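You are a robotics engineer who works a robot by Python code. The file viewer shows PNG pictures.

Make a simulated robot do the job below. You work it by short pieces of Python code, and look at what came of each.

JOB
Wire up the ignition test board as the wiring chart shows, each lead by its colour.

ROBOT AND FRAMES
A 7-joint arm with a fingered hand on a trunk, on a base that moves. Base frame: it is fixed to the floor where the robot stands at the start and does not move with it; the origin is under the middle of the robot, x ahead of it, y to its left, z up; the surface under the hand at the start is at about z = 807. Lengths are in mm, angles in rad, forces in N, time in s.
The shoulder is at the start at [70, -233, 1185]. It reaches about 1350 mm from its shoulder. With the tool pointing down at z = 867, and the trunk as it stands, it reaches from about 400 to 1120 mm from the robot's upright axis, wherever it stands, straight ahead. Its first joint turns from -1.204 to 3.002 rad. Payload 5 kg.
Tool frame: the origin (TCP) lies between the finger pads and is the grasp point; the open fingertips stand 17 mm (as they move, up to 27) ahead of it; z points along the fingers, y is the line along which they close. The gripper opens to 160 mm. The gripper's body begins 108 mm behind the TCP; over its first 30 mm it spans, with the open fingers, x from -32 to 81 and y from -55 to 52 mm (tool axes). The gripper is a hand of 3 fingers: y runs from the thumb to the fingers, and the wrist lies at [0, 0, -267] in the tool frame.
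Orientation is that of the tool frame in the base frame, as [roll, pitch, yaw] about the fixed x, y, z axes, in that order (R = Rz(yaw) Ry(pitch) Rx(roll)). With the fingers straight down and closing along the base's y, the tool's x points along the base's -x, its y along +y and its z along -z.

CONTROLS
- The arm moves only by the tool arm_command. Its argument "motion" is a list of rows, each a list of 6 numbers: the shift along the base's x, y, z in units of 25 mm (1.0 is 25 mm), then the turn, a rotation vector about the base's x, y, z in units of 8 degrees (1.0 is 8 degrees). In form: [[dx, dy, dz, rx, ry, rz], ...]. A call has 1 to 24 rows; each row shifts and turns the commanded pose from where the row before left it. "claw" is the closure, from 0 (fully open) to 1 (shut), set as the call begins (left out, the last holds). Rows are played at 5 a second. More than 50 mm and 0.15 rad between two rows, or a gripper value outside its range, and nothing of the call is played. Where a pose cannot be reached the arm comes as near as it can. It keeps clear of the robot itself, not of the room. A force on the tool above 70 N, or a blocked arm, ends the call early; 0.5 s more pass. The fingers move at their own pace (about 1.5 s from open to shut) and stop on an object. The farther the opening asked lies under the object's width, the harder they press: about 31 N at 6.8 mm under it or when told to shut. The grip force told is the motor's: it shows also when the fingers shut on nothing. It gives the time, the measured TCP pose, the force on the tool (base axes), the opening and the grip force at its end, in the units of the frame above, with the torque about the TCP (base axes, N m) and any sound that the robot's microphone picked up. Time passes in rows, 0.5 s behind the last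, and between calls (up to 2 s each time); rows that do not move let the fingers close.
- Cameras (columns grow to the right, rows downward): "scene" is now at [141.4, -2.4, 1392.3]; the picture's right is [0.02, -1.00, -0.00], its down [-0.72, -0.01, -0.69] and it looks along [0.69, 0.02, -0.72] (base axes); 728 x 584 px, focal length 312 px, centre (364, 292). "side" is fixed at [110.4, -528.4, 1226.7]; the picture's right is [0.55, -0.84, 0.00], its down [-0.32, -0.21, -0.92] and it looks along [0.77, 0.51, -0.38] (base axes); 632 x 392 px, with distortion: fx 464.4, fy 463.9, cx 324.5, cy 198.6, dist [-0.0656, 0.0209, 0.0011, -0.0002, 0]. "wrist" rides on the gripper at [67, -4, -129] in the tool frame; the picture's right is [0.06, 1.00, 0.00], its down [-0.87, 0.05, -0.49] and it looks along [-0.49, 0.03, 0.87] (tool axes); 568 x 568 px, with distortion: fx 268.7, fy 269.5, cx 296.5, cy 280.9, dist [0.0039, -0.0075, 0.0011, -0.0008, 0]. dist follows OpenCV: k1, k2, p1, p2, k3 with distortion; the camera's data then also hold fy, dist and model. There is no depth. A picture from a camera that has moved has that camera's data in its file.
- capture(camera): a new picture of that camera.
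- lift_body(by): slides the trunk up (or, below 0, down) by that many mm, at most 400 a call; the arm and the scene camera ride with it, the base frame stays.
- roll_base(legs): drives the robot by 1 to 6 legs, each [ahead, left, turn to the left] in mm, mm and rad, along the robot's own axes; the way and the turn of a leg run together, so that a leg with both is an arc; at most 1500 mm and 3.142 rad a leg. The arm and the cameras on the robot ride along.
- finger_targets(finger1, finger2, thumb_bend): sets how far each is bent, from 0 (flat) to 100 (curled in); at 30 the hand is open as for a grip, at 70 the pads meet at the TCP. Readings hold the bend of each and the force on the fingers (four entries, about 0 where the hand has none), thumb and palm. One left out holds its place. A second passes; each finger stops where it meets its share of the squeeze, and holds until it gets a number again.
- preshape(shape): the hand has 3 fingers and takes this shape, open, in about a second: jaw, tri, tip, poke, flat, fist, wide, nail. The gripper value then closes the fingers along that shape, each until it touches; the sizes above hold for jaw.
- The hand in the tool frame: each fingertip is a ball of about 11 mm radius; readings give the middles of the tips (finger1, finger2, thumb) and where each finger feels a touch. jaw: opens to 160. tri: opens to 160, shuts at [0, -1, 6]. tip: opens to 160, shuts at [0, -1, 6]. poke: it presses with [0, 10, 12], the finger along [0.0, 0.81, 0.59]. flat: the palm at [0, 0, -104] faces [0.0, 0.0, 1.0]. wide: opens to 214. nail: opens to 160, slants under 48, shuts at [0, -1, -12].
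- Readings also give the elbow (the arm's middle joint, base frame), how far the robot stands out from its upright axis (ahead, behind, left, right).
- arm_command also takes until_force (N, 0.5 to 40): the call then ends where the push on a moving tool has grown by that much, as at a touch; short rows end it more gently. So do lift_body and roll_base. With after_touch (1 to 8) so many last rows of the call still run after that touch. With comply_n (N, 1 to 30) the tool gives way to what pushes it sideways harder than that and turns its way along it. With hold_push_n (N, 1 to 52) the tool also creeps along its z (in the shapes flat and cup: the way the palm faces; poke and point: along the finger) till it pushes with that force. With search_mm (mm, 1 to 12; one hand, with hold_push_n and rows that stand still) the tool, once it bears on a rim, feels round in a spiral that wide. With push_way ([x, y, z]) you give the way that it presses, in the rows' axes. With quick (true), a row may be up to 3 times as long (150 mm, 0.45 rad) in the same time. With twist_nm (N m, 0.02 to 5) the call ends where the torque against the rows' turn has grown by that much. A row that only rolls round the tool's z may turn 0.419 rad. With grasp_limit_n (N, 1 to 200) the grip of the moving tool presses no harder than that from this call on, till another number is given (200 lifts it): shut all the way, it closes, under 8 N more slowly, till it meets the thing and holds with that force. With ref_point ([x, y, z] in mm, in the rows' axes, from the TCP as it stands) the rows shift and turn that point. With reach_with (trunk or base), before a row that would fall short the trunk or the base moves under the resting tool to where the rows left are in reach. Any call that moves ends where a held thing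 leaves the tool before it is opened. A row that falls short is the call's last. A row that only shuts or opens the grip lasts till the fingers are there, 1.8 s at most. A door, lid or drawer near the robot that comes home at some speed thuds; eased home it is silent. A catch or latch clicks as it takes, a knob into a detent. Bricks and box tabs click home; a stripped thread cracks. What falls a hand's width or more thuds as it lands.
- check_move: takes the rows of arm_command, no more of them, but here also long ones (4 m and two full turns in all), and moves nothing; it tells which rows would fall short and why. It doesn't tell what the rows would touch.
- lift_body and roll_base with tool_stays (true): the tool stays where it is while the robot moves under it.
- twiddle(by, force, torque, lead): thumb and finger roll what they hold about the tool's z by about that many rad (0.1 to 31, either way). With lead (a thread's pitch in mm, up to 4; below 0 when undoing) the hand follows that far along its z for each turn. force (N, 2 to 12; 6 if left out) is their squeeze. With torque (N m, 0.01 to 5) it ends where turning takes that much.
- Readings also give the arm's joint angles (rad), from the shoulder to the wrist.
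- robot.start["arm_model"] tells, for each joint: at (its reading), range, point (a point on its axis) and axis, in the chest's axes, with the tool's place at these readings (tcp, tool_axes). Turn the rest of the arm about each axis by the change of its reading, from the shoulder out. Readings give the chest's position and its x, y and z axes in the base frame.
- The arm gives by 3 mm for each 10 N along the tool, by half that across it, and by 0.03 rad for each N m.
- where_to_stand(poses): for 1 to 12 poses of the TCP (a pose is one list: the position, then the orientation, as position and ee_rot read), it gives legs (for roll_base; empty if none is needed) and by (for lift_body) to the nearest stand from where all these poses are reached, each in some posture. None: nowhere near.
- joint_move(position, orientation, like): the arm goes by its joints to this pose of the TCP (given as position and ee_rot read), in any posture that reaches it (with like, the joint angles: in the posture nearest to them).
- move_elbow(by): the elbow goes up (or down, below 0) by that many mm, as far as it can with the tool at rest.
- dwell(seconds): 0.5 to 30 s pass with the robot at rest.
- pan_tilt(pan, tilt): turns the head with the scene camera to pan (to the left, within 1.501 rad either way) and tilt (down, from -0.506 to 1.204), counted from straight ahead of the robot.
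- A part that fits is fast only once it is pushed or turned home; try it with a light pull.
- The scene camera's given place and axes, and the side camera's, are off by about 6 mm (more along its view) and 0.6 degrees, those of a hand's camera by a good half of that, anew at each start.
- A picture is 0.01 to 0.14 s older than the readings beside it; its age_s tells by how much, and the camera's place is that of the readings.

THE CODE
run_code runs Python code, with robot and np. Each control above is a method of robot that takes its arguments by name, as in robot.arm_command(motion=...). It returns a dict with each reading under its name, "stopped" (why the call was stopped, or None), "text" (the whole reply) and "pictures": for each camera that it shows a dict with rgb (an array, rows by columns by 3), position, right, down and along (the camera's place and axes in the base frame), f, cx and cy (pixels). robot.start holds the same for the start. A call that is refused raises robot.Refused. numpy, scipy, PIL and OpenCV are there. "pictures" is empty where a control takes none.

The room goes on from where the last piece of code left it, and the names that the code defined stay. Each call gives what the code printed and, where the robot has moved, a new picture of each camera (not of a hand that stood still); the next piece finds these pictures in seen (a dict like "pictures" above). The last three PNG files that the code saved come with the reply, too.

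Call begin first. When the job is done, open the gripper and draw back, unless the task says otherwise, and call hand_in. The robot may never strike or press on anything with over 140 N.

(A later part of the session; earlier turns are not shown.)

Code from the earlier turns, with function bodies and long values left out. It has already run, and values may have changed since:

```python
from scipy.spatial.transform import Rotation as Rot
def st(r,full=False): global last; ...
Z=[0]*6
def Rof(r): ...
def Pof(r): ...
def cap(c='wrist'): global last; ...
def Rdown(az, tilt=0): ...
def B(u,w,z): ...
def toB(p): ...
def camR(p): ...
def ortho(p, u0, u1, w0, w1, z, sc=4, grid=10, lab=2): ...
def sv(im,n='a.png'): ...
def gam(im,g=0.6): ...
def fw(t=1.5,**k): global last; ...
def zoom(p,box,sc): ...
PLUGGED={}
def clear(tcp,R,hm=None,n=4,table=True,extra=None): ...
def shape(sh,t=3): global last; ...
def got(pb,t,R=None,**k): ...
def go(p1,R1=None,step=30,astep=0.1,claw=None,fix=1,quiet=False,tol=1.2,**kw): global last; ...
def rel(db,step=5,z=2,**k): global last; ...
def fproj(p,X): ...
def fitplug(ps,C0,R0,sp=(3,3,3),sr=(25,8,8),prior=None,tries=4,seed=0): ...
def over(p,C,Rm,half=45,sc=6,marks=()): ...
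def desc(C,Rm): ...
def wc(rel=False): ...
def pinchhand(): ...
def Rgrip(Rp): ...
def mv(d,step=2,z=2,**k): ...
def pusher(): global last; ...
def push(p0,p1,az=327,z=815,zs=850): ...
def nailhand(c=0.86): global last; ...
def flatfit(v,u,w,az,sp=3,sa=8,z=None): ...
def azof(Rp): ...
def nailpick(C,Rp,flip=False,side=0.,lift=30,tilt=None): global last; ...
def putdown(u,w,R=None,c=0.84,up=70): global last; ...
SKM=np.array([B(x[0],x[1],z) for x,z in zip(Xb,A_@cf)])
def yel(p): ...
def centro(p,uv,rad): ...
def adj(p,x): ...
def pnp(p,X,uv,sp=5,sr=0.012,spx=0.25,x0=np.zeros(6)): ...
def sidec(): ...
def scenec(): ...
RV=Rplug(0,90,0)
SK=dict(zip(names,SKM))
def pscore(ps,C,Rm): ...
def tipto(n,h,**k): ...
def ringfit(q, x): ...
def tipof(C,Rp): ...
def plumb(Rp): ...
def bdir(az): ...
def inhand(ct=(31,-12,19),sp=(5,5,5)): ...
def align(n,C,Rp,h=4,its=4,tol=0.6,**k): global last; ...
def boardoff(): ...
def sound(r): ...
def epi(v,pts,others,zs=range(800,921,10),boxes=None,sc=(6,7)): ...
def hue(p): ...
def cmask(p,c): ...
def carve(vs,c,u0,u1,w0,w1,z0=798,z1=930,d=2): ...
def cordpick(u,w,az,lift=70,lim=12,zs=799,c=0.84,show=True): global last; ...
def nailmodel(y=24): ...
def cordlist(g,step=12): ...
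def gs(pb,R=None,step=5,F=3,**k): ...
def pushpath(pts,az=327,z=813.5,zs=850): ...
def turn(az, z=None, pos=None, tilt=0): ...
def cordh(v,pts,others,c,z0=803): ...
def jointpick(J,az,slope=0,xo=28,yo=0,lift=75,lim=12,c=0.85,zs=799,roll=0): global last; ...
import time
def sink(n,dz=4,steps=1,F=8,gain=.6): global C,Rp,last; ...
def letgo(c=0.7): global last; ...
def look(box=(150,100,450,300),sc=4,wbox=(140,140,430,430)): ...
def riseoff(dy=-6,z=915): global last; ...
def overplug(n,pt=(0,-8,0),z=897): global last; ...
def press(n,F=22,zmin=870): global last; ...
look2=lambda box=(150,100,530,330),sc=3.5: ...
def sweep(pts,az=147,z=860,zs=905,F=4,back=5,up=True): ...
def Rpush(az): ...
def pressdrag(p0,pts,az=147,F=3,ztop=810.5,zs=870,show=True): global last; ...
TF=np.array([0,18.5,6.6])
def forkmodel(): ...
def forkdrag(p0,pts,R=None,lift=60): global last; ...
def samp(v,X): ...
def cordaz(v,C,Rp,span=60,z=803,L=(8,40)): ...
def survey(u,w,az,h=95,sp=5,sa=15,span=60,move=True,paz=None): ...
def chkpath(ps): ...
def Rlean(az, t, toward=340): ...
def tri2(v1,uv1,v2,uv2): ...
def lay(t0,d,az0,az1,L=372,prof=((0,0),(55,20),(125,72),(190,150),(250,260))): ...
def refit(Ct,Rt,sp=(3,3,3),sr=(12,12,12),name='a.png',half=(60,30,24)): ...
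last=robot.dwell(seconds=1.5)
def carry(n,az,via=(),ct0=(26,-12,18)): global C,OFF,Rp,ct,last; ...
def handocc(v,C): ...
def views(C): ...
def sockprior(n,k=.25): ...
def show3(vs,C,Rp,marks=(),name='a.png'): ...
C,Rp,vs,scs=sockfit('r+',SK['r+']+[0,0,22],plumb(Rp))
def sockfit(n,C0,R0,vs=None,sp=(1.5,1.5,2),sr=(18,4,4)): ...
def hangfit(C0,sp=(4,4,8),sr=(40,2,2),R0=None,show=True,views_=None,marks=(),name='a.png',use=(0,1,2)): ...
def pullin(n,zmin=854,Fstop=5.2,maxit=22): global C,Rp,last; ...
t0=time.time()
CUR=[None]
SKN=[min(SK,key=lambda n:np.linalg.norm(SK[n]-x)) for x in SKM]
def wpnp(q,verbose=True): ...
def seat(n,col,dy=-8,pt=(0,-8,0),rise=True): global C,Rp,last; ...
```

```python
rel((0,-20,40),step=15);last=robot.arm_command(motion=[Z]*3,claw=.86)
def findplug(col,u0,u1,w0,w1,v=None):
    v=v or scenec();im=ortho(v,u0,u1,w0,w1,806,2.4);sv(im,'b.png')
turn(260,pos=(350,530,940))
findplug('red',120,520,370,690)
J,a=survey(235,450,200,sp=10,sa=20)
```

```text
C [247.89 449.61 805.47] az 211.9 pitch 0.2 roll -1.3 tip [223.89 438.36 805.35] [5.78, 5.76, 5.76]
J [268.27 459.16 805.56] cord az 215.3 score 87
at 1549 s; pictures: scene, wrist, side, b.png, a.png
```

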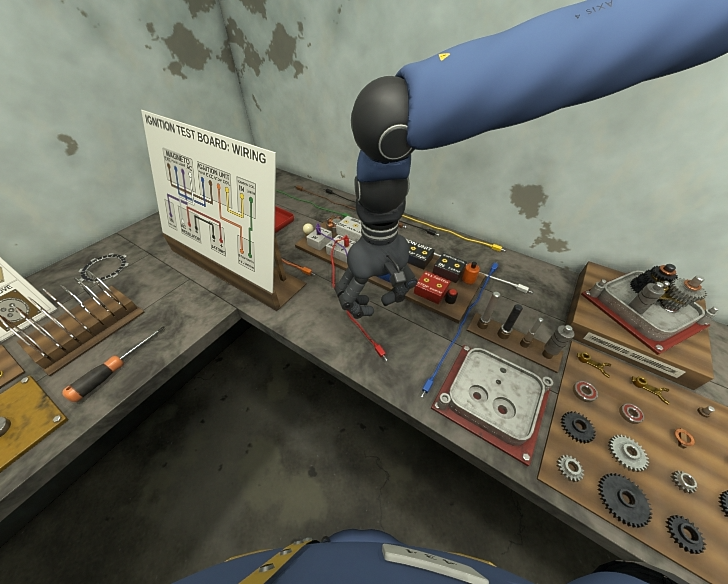

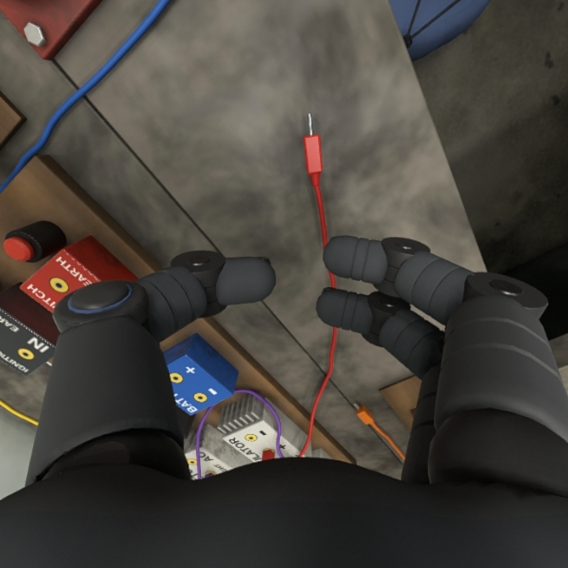

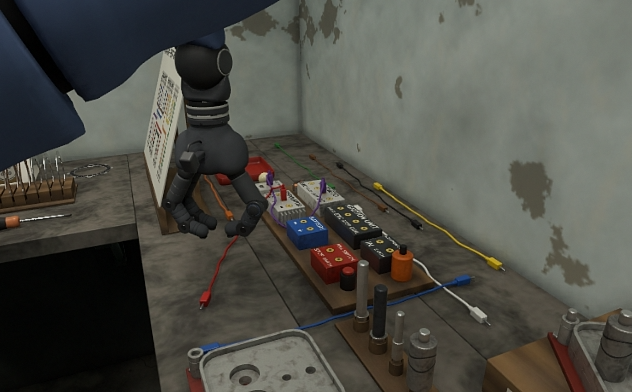

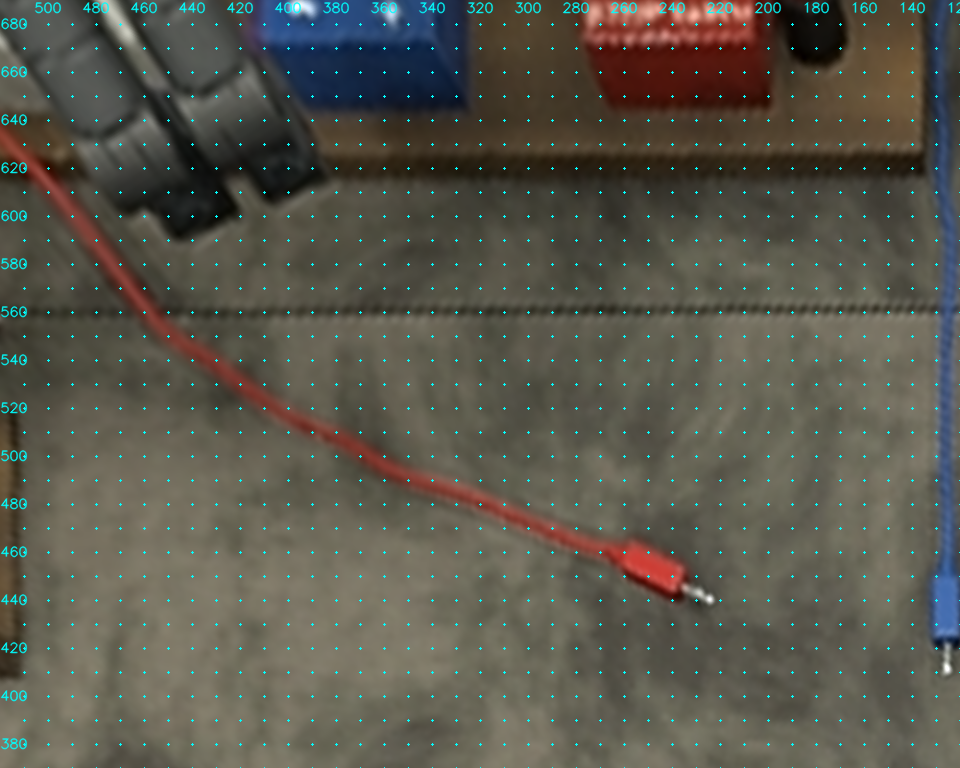

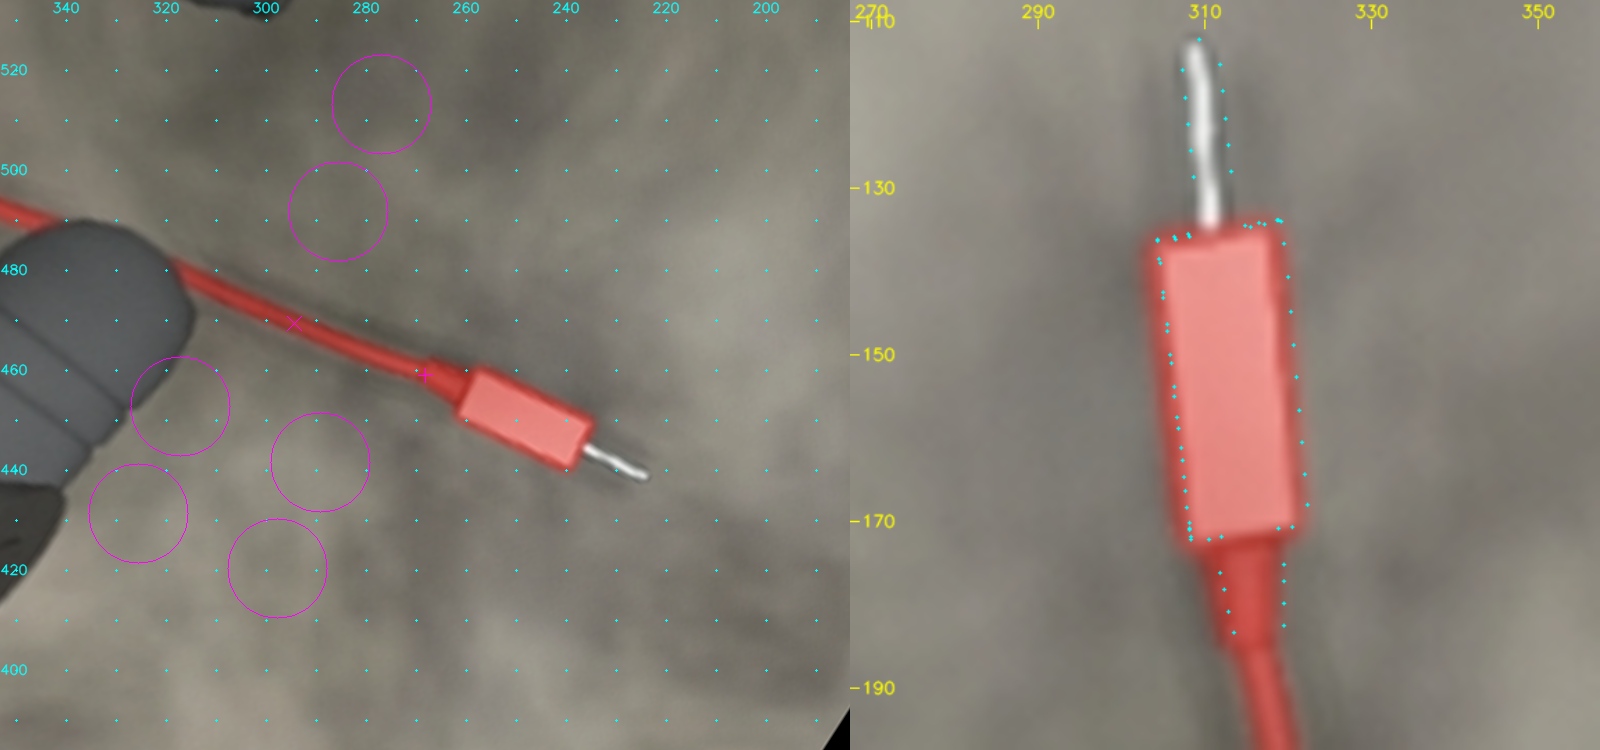

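```python
jointpick(J,a-1,c=.86,lift=60)
sv(zoom(cap('side'),(170,190,290,310),6),'a.png')
```

```text
[(81.0, 'base', 'th1'), (91.6, 'kill', 'th1'), (102.1, 'batt', 'th1')]
t 1557.0 pos [555.0, -9.0, 798.4] rot [-3.139, 0.001, -2.54] F [1.1, -0.7, 0.5] T [0.0, 0.0, -0.01] w 22.0 gf 0.2 stop stopped in row 16: the force on the tool changed by as much as was asked; the commanded pose now lies on the row's line, as far along as the tool got
[0.7, 0.0, 0.0, 0.0, 1.6, 0.1] [[15.2, 4.7, -12.0], [-14.1, 5.0, -12.6], [-0.5, -10.1, -12.7]]
t 1564.9 pos [555.4, -8.1, 857.3] rot [3.137, -0.009, -2.54] F [-1.6, 0.3, -0.1] T [-0.01, 0.0, 0.01] w 0.1 gf 11.8 stop None
[0.1, 0.0, 0.0, 0.0, 0.1, 0.0] [[15.2, 4.7, -12.0], [-14.1, 5.0, -12.6], [-0.5, -10.1, -12.7]]
at 1565 s; pictures: scene, wrist, side, b.png, a.png
```

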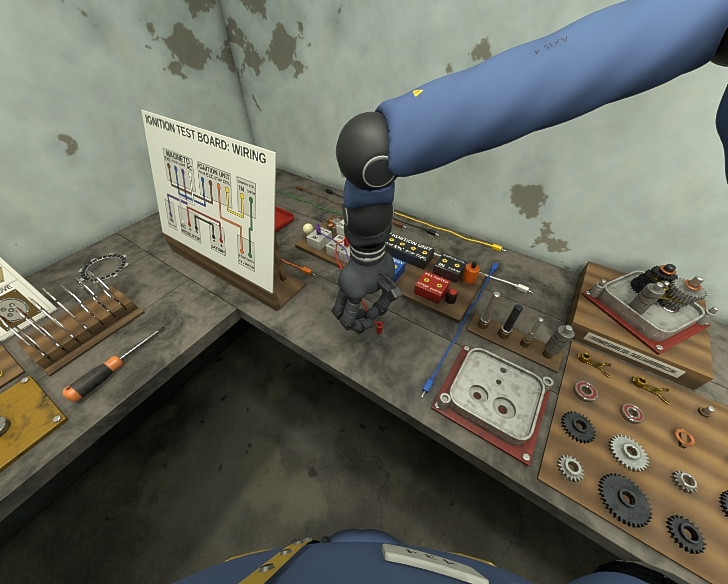

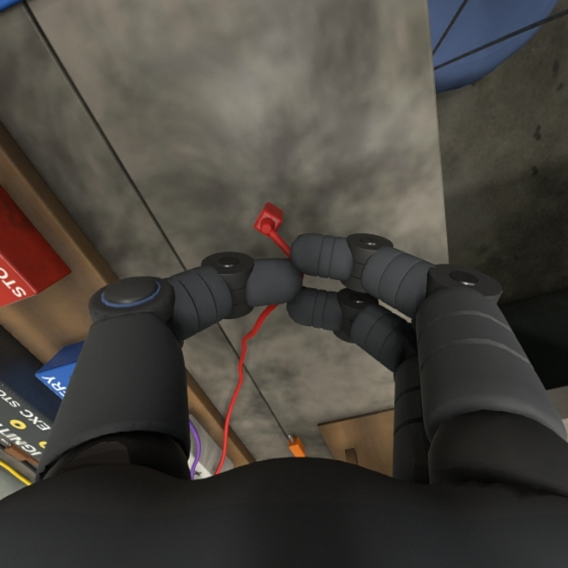

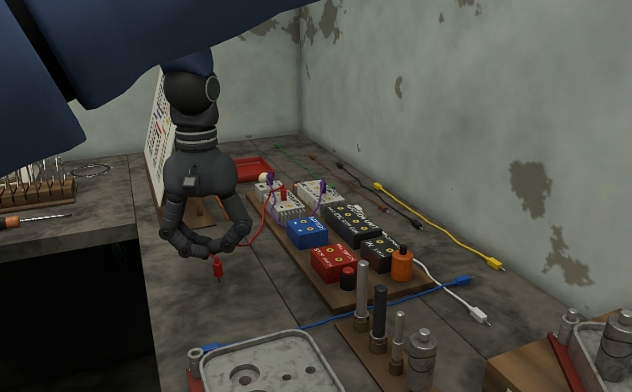

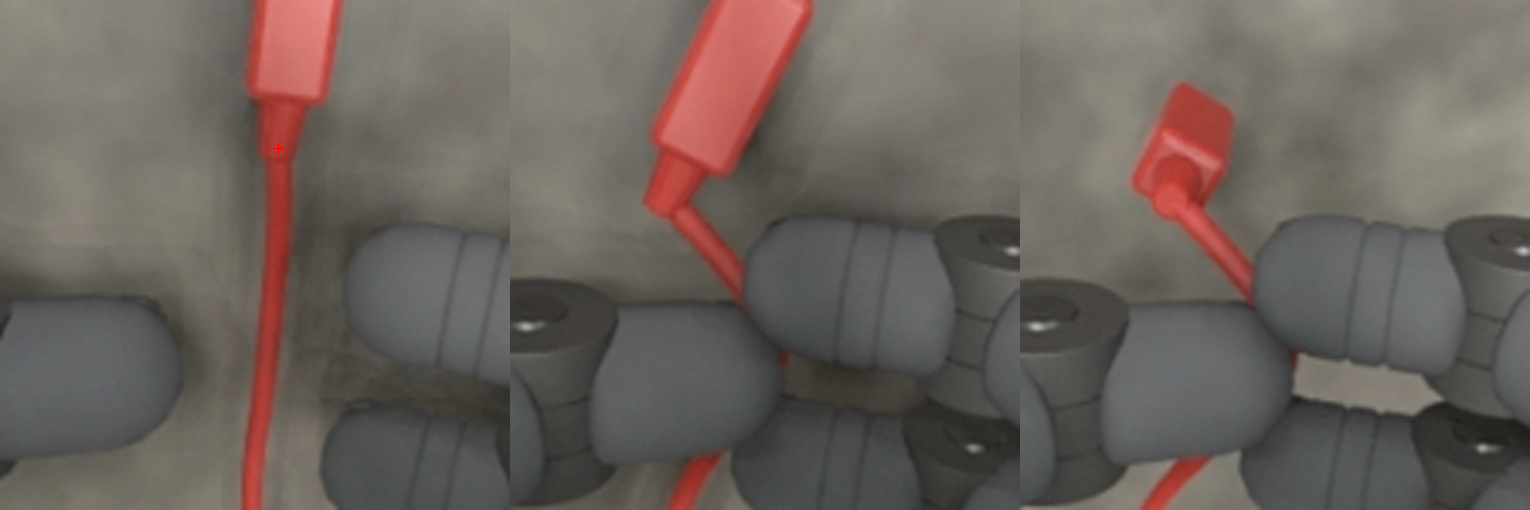

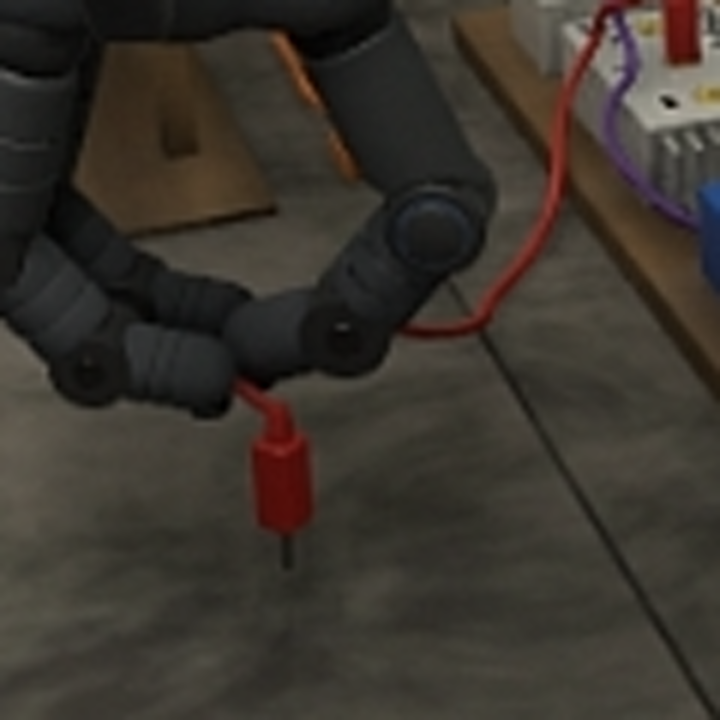

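```python
CUR[0]='b+'
last=robot.arm_command(motion=[Z]*2,claw=1.0,grasp_limit_n=20)
if carry('b+',315,via=[((290,500,915),235),((290,570,935),285)],ct0=(24,-15,17)):
    C,Rp=align('b+',C,Rp,h=5)
look2((200,140,420,290),5)
```

```text
no rings
C [266.8  478.71 840.91] axis [ 0.03 -0.02 -1.  ] [3.97, 3.97] tool [ 23.4 -19.2  16.5]
in tool [ 23.44 -19.15  16.51]
[(10.0, 'batt', 'th0'), (20.2, 'kill', 'f1_0'), (39.1, 'base', 'f1_0')] [(13.0, 'batt', 'th0'), (14.0, 'kill', 'f1_0')]
C [335.55 668.81 892.56] axis [ 0.02  0.04 -1.  ] [3.18, 3.18] tool [ 25.8 -17.5  14.1]
in tool [ 25.76 -17.53  14.07]
C [335.59 663.25 878.39] axis [ 0.02 -0.01 -1.  ] [2.86, 2.86] tool [ 24.3 -17.1  13.8]
  err [-1.35 -1.63  4.92]
C [336.38 664.09 878.11] axis [-0. -0. -1.] [3.12, 3.12] tool [ 24.9 -16.7  13.7]
  err [-0.55 -0.79  4.64]
C [336.55 664.48 878.22] axis [-0.    0.01 -1.  ] [3.12, 3.12] tool [ 25.3 -16.9  13.6]
  err [-0.39 -0.4   4.75]
at 1596 s; pictures: scene, wrist, side, a.png, b.png
```

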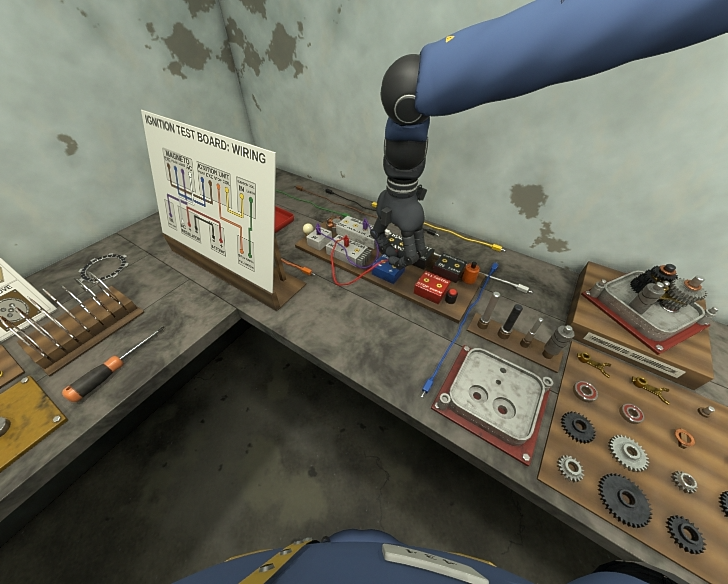

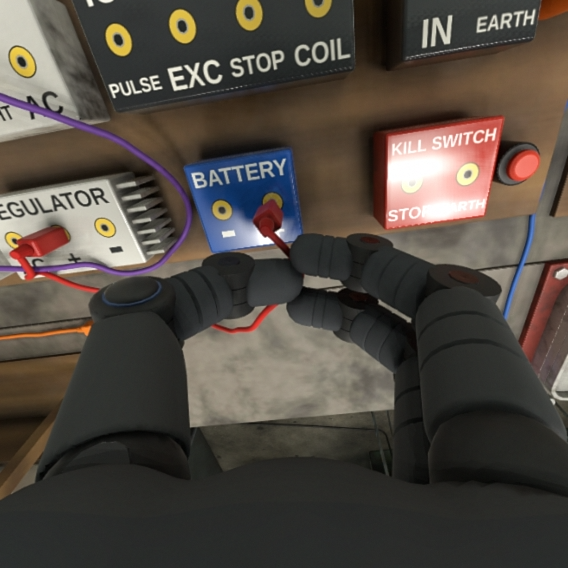

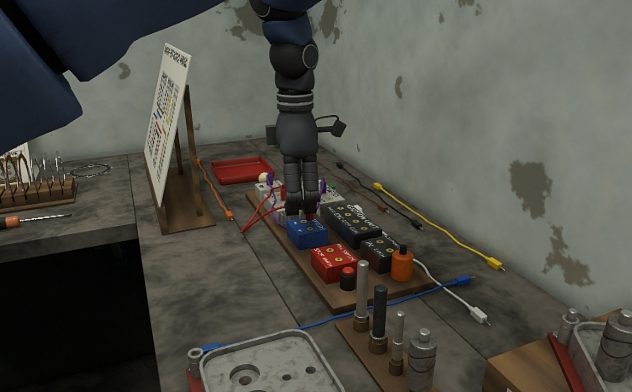

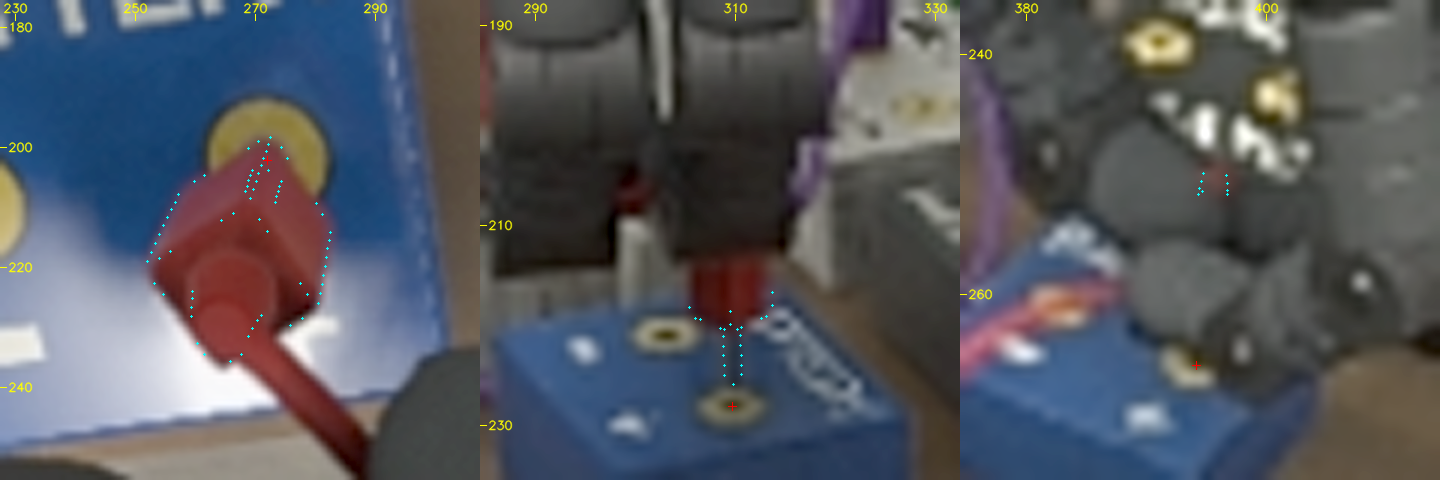

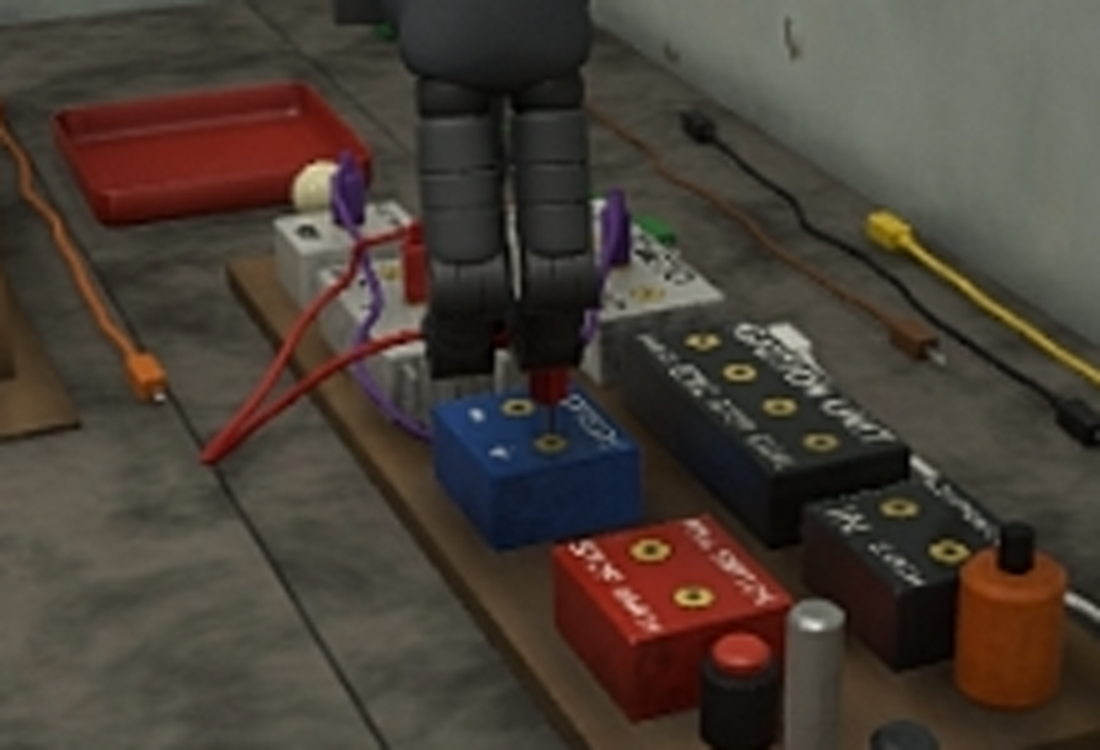

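```python
def enter(n):
    sink(n,4,3);tip=C+Rp[:,0]*26.5;e=tip-SK[n]
    ok=np.linalg.norm(e[:2])<1.6 and e[2]<-.4;print('entered',ok);return ok
t0=time.time()
if enter('b+'): print(pullin('b+'))
print(time.time()-t0)
```

```text
TCP [326.44 636.57 888.  ] F [ 0.26 -0.52  0.6 ] None
C [337.32 664.52 873.99] axis [ 0.    0.03 -1.  ] [2.72, 2.72] tool [ 25.2 -16.4  13.9]
   top err [ 0.32 -0.92] tip err [0.45 0.31 0.53]
TCP [326.29 637.98 885.2 ] F [0.  0.  0.6] None
C [337.59 665.07 871.44] axis [ 0.01  0.02 -1.  ] [2.89, 2.87] tool [ 24.2 -16.6  13.7]
   top err [ 0.45 -0.18] tip err [ 0.89  0.63 -2.02]
TCP [325.42 638.67 881.9 ] F [ 1.03 -0.43 -1.  ] None
C [336.9  665.33 871.86] axis [ 0.03  0.01 -1.  ] [2.66, 2.66] tool [ 23.8 -16.7  10. ]
   top err [-0.72  0.33] tip err [ 0.76  0.59 -1.59]
entered True
z 877.5 F [-0.   0.2  0.6] top [-0.1  0.1] tip [ 0.1  0.1 -1. ] 2.35 
z 872.9 F [-0.4 -0.6  0.5] top [-1.7 -0.5] tip [ 0.1  0.1 -0.6] 2.5 
z 870.0 F [-0.1  0.   0.8] top [-1.2 -3.8] tip [ 0.3  0.3 -3.7] 2.22 
z 868.4 F [-0.  -0.2  1.9] top [-3.5  0.5] tip [ 0.   0.  -2.1] 2.23 
z 867.2 F [ 0.2 -0.3  2.4] top [-0.8 -0.5] tip [ 0.1  0.1 -3.7] 2.15 
z 864.8 F [-0.3 -0.5  3.5] top [-0.3 -1.1] tip [-0.   0.4 -4.9] 2.04 
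z 862.9 F [-0.1 -0.5  2.2] top [-1.   0.3] tip [ 0.2  0.5 -6.5] 2.0 
z 862.2 F [-0.2 -0.3  4.1] top [-1.4  0.7] tip [-0.   0.3 -6.2] 2.01 
z 859.7 F [-0.7 -0.7  6.2] top [-0.1  0.1] tip [ 0.2 -0.1 -8.9] 1.93 
(np.float64(8.895963582126342), np.float64(6.15))
130.77767086029053
at 1613 s; pictures: scene, wrist, side, a.png
```

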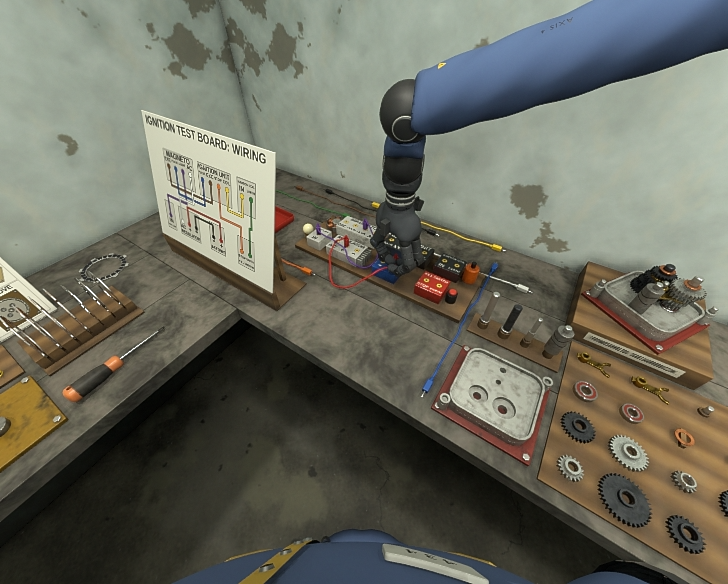

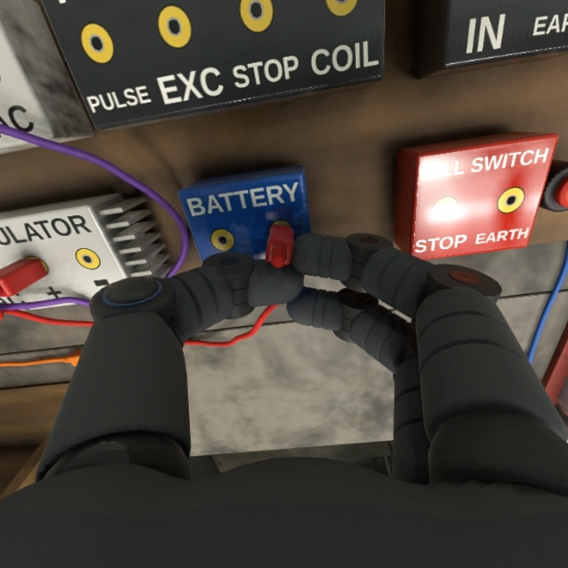

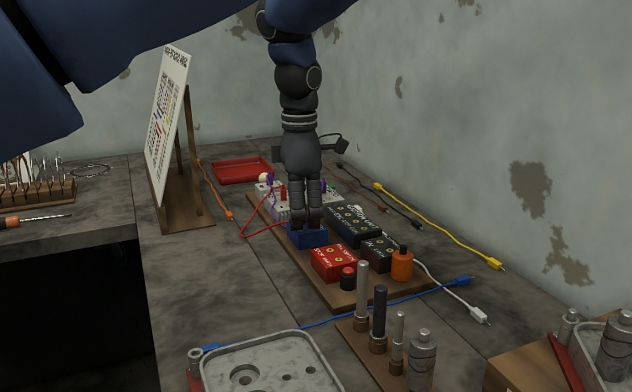

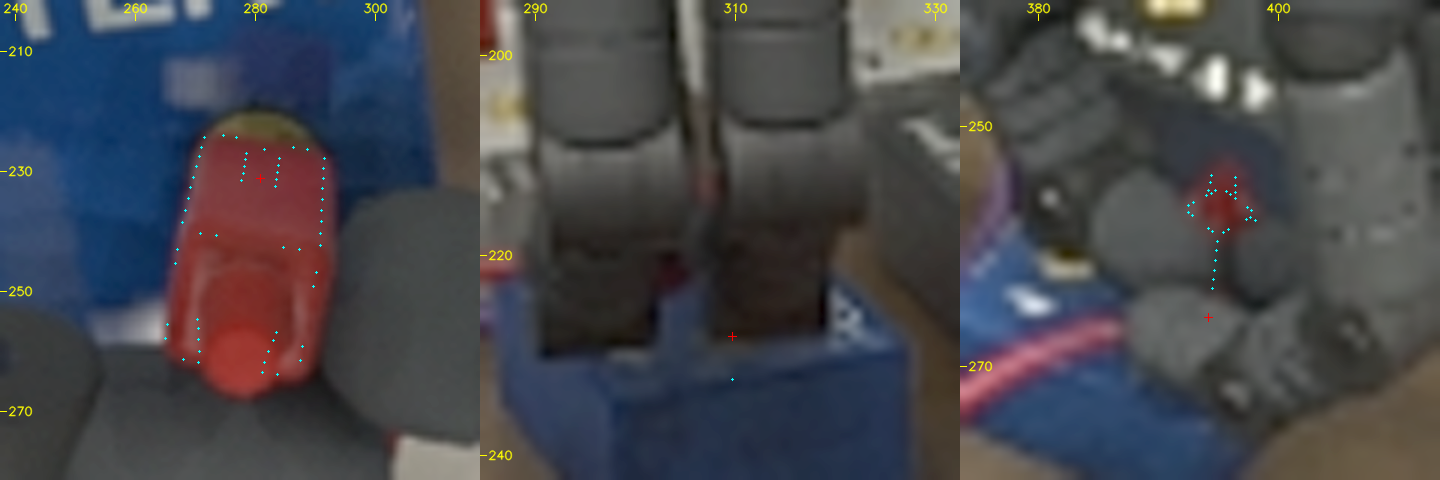

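```python
letgo();sv(gam(zoom(cap(),(170,160,420,400),3),.7),'a.png')
```

```text
t 1613.8 pos [720.5, -73.5, 861.9] rot [3.137, 0.001, -0.783] F [-0.1, -0.5, 1.7] T [0.03, -0.03, -0.04] w 0.1 gf 8.7 stop None
t 1615.8 pos [720.6, -73.4, 861.4] rot [3.138, 0.0, -0.782] F [-0.4, 0.1, 0.1] T [0.01, -0.01, 0.04] w 47.7 gf 0.1 stop None
[[15.3, 33.5, -12.7], [-15.5, 34.5, -11.0], [-0.4, -36.4, -13.0]] [0.1, 0.0, 0.0, 0.1, 0.0, 0.1]
at 1616 s; pictures: scene, wrist, side, a.png
```

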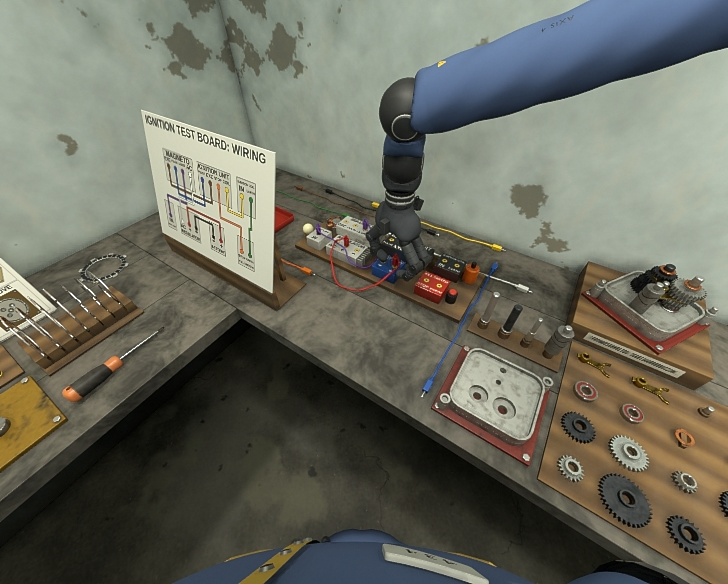

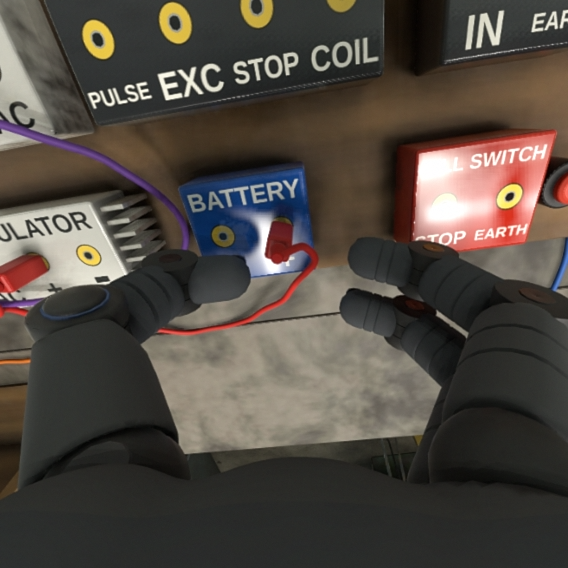

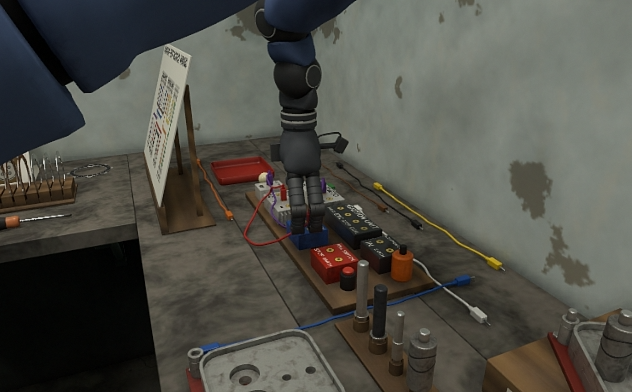

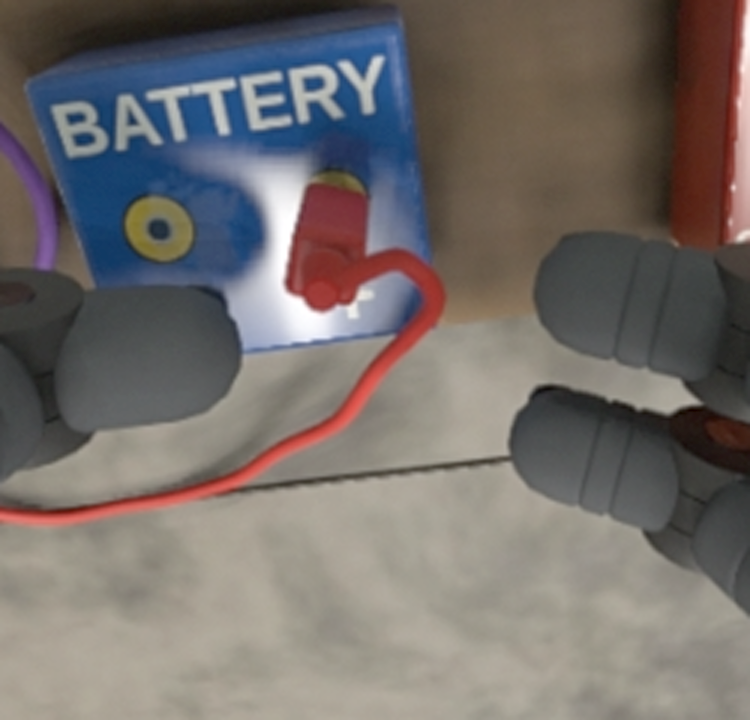

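```python
seat('b+','red',dy=0)
if 'b+' in PLUGGED:
    rel((0,0,50),step=15);turn(200,pos=(340,780,970));turn(150,pos=(340,860,940))
    shape('jaw',3);fw(3,finger1=66,finger2=66,thumb_bend=30)
    R=Rpush(147)@Rot.from_euler('y',3,degrees=True).as_matrix()
    print(toB(R[:,2]),clear(B(374,905,811)-R@TF,R,forkmodel(),table=False,n=3))
    got((400,895,870),TF,R,quiet=True)
    v=wc(True);C,Rp=flatfit(v,341,904,237,sp=3,sa=5);sv(gam(ortho(v,280,480,840,970,804,5),.7),'b.png')
```

```text
t 1619.6 pos [721.5, -72.6, 915.5] rot [3.138, 0.0, -0.782] F [1.1, 0.6, 0.0] T [0.0, -0.01, -0.01] w 47.7 gf 0.1 stop None
before [337.25 664.79 865.23] [ 0.    0.02 -1.  ] [4.62, 4.62]
off [0.09 1.65 0.  ]
err [ 0.1   0.06 -0.3 ]
  z 887.8 [-0.59  0.38 -0.8 ]  
  z 885.7 [ 1.06 -0.57  0.7 ]  
  z 883.3 [-0.61  0.16  0.3 ]  
  z 881.5 [-0.19 -0.11  4.8 ]  
  z 881.0 [-0.89  0.1   7.  ]  
  z 880.9 [-0.32  1.16 10.5 ]  
  z 876.3 [0.18 0.83 9.2 ]  
  z 875.9 [ 0.63  0.42 12.6 ]  
  z 876.1 [ 0.79  1.04 15.9 ]  
  z 874.5 [ 1.04  0.87 19.7 ]  
  z 874.0 [ 0.21  0.7  25.4 ]  
after [337.15 665.21 861.21] [ 0.   -0.01 -1.  ] [4.95, 4.95]
{'mL': 'purple', 'lIN': 'purple', 'r+': 'red', 'b+': 'red'}
jaw [[15.4, 91.2, 6.9], [-14.3, 89.7, 6.7], [-0.5, -92.3, 5.5]]
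{'finger1': 66, 'finger2': 66, 'thumb_bend': 30} [[15.4, 18.8, 5.7], [-14.8, 19.3, 5.7], [0.2, -96.0, 3.4]] [66.0, 66.0, 30.0] [0.1, 0.1, 0.0, 0.0, 0.0, 0.0] w 100.3 gf 0.1 F [-0.2, 0.4, -0.1]
[-0.17 -0.05 -0.98] [(-12.4, 'wall', 'wrist1'), (75.7, 'base', 'f1_0'), (91.4, 'unit', 'f1_0')]
C [339.92 903.31 805.71] az 233.6 pitch -0.3 roll 0.1 tip [313.46 901.77 805.84] [5.05, 5.05, 5.05]
at 1665 s; pictures: scene, wrist, side, a.png, b.png
```

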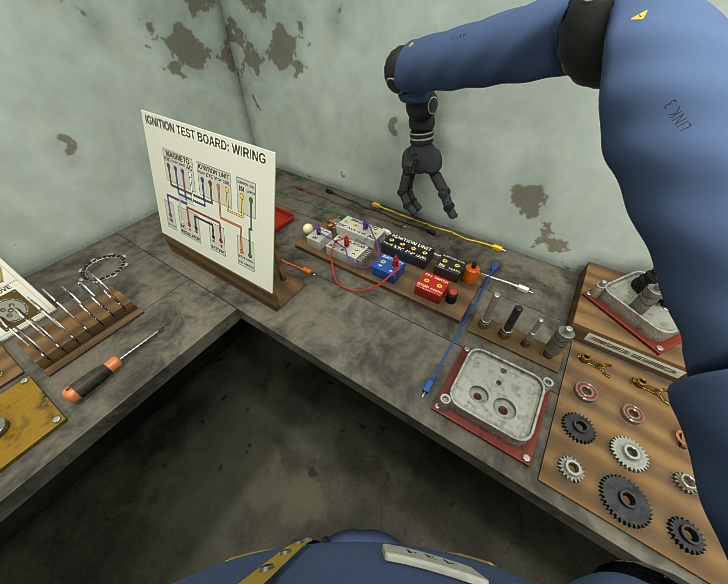

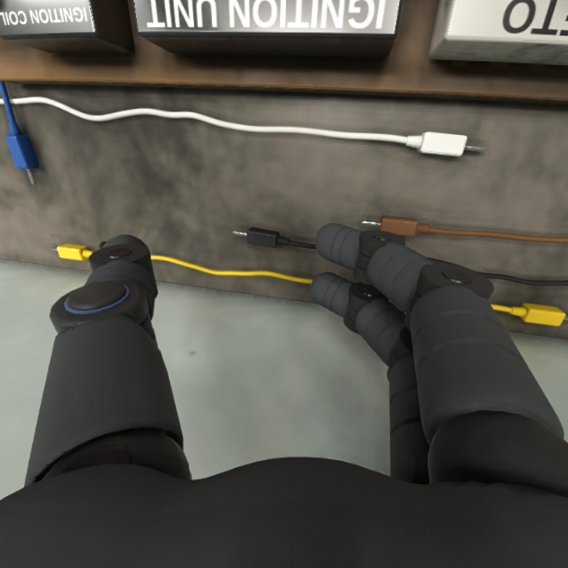

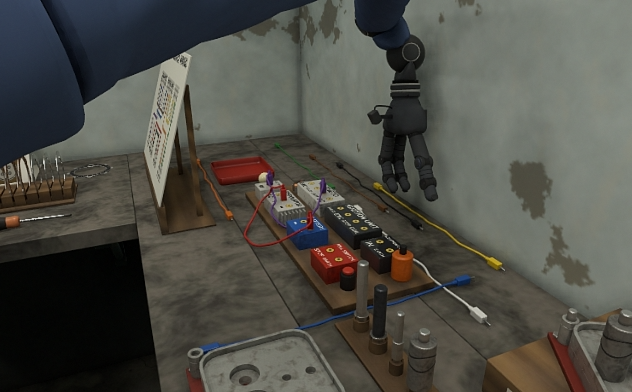

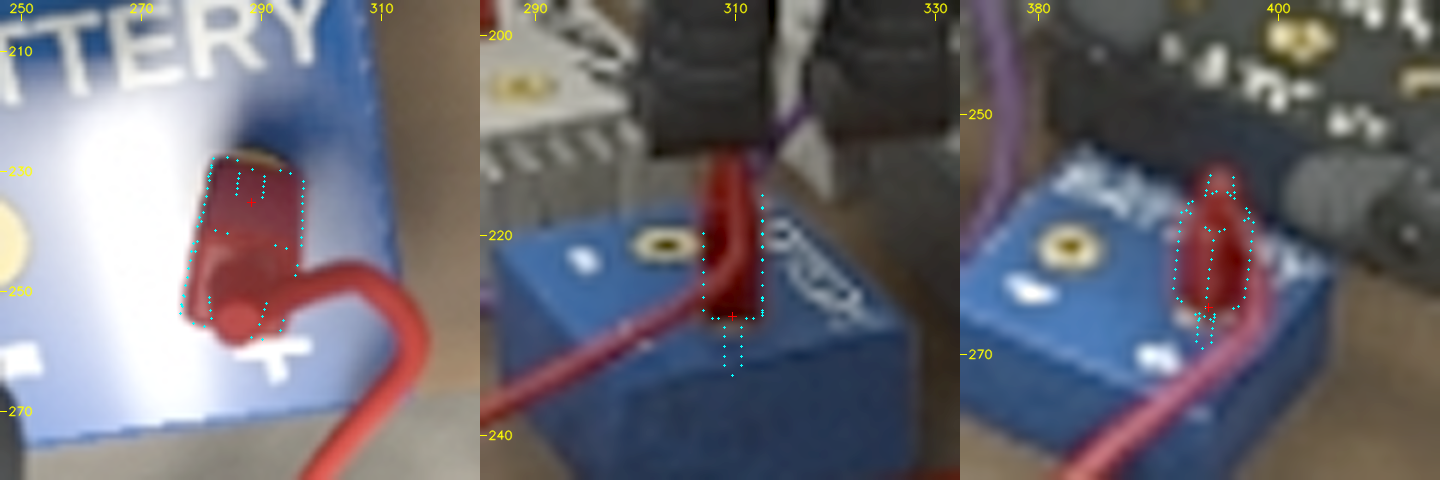

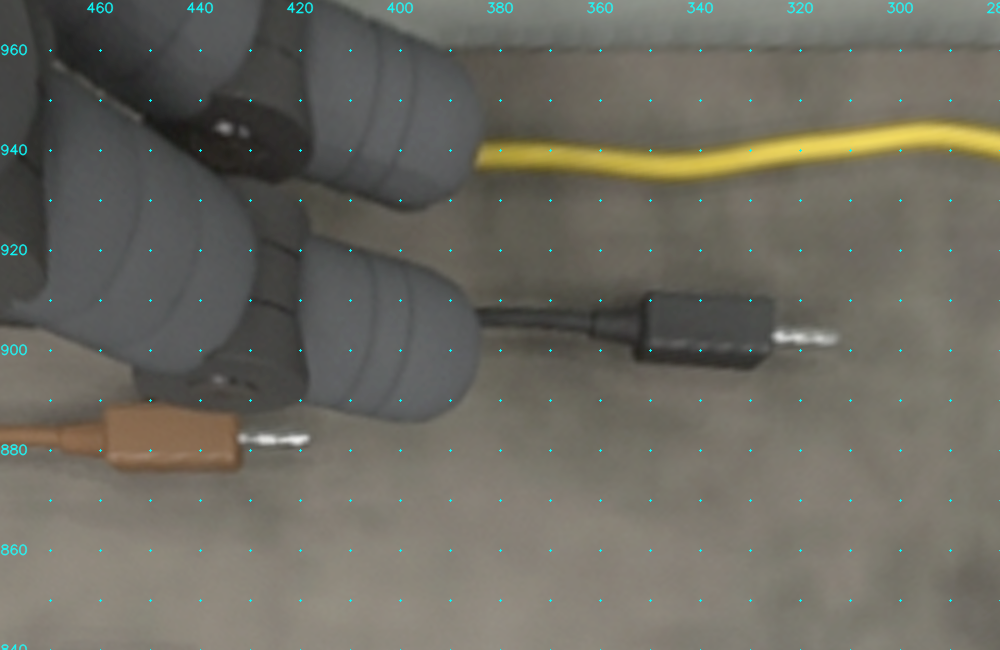

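```python
st(last)
R=Rpush(147)@Rot.from_euler('y',-3,degrees=True).as_matrix()
rel((0,-10,0));got((380,895,850),TF,R,quiet=True)
forkdrag((372,905.5),[(335,900),(280,884),(232,879)],R)
rel((20,-20,40),step=15);nailhand(.87)
J,a=survey(212,877,235)
```

```text
t 1664.6 pos [958.0, -166.9, 879.9] rot [-2.967, -0.051, 2.553] F [-0.1, 0.1, -0.6] T [0.02, -0.01, 0.02] w 100.3 gf 0.0 stop None
[(8.9, 'wall', 'back0'), (74.5, 'base', 'f1_0')]
[(35.4, 'wall', 'back0'), (48.0, 'base', 'f1_0')]
t 1672.9 pos [953.0, -195.5, 822.6] rot [-2.963, 0.053, 2.576] F [-0.1, 0.1, 1.4] T [0.07, 0.02, 0.0] w 99.7 gf 0.3 stop stopped in row 13: the force on the tool changed by as much as was asked; the commanded pose now lies on the row's line, as far along as the tool got
tip [371.47 904.96 812.02]
[334.81 900.66 813.53] [ 1.14 -0.62 -0.1 ] None
[280.66 884.1  813.28] [-0.12  0.91  0.5 ] None
[232.43 880.02 812.57] [-0.97  0.16 -0.3 ] None
jaw [[15.0, 90.3, 7.5], [-15.3, 89.5, 6.5], [-0.8, -92.4, 5.0]]
nail [[15.0, 90.3, 7.5], [-15.3, 89.5, 6.5], [-0.8, -92.4, 5.0]]
C [213.4  878.36 805.77] az 228.7 pitch 0.2 roll -2.6 tip [187.17 874.56 805.7 ] [6.16, 6.14, 6.14]
J [235.67 881.58 805.83] cord az 223.6 score 45
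at 1706 s; pictures: scene, wrist, side, b.png, a.png
```

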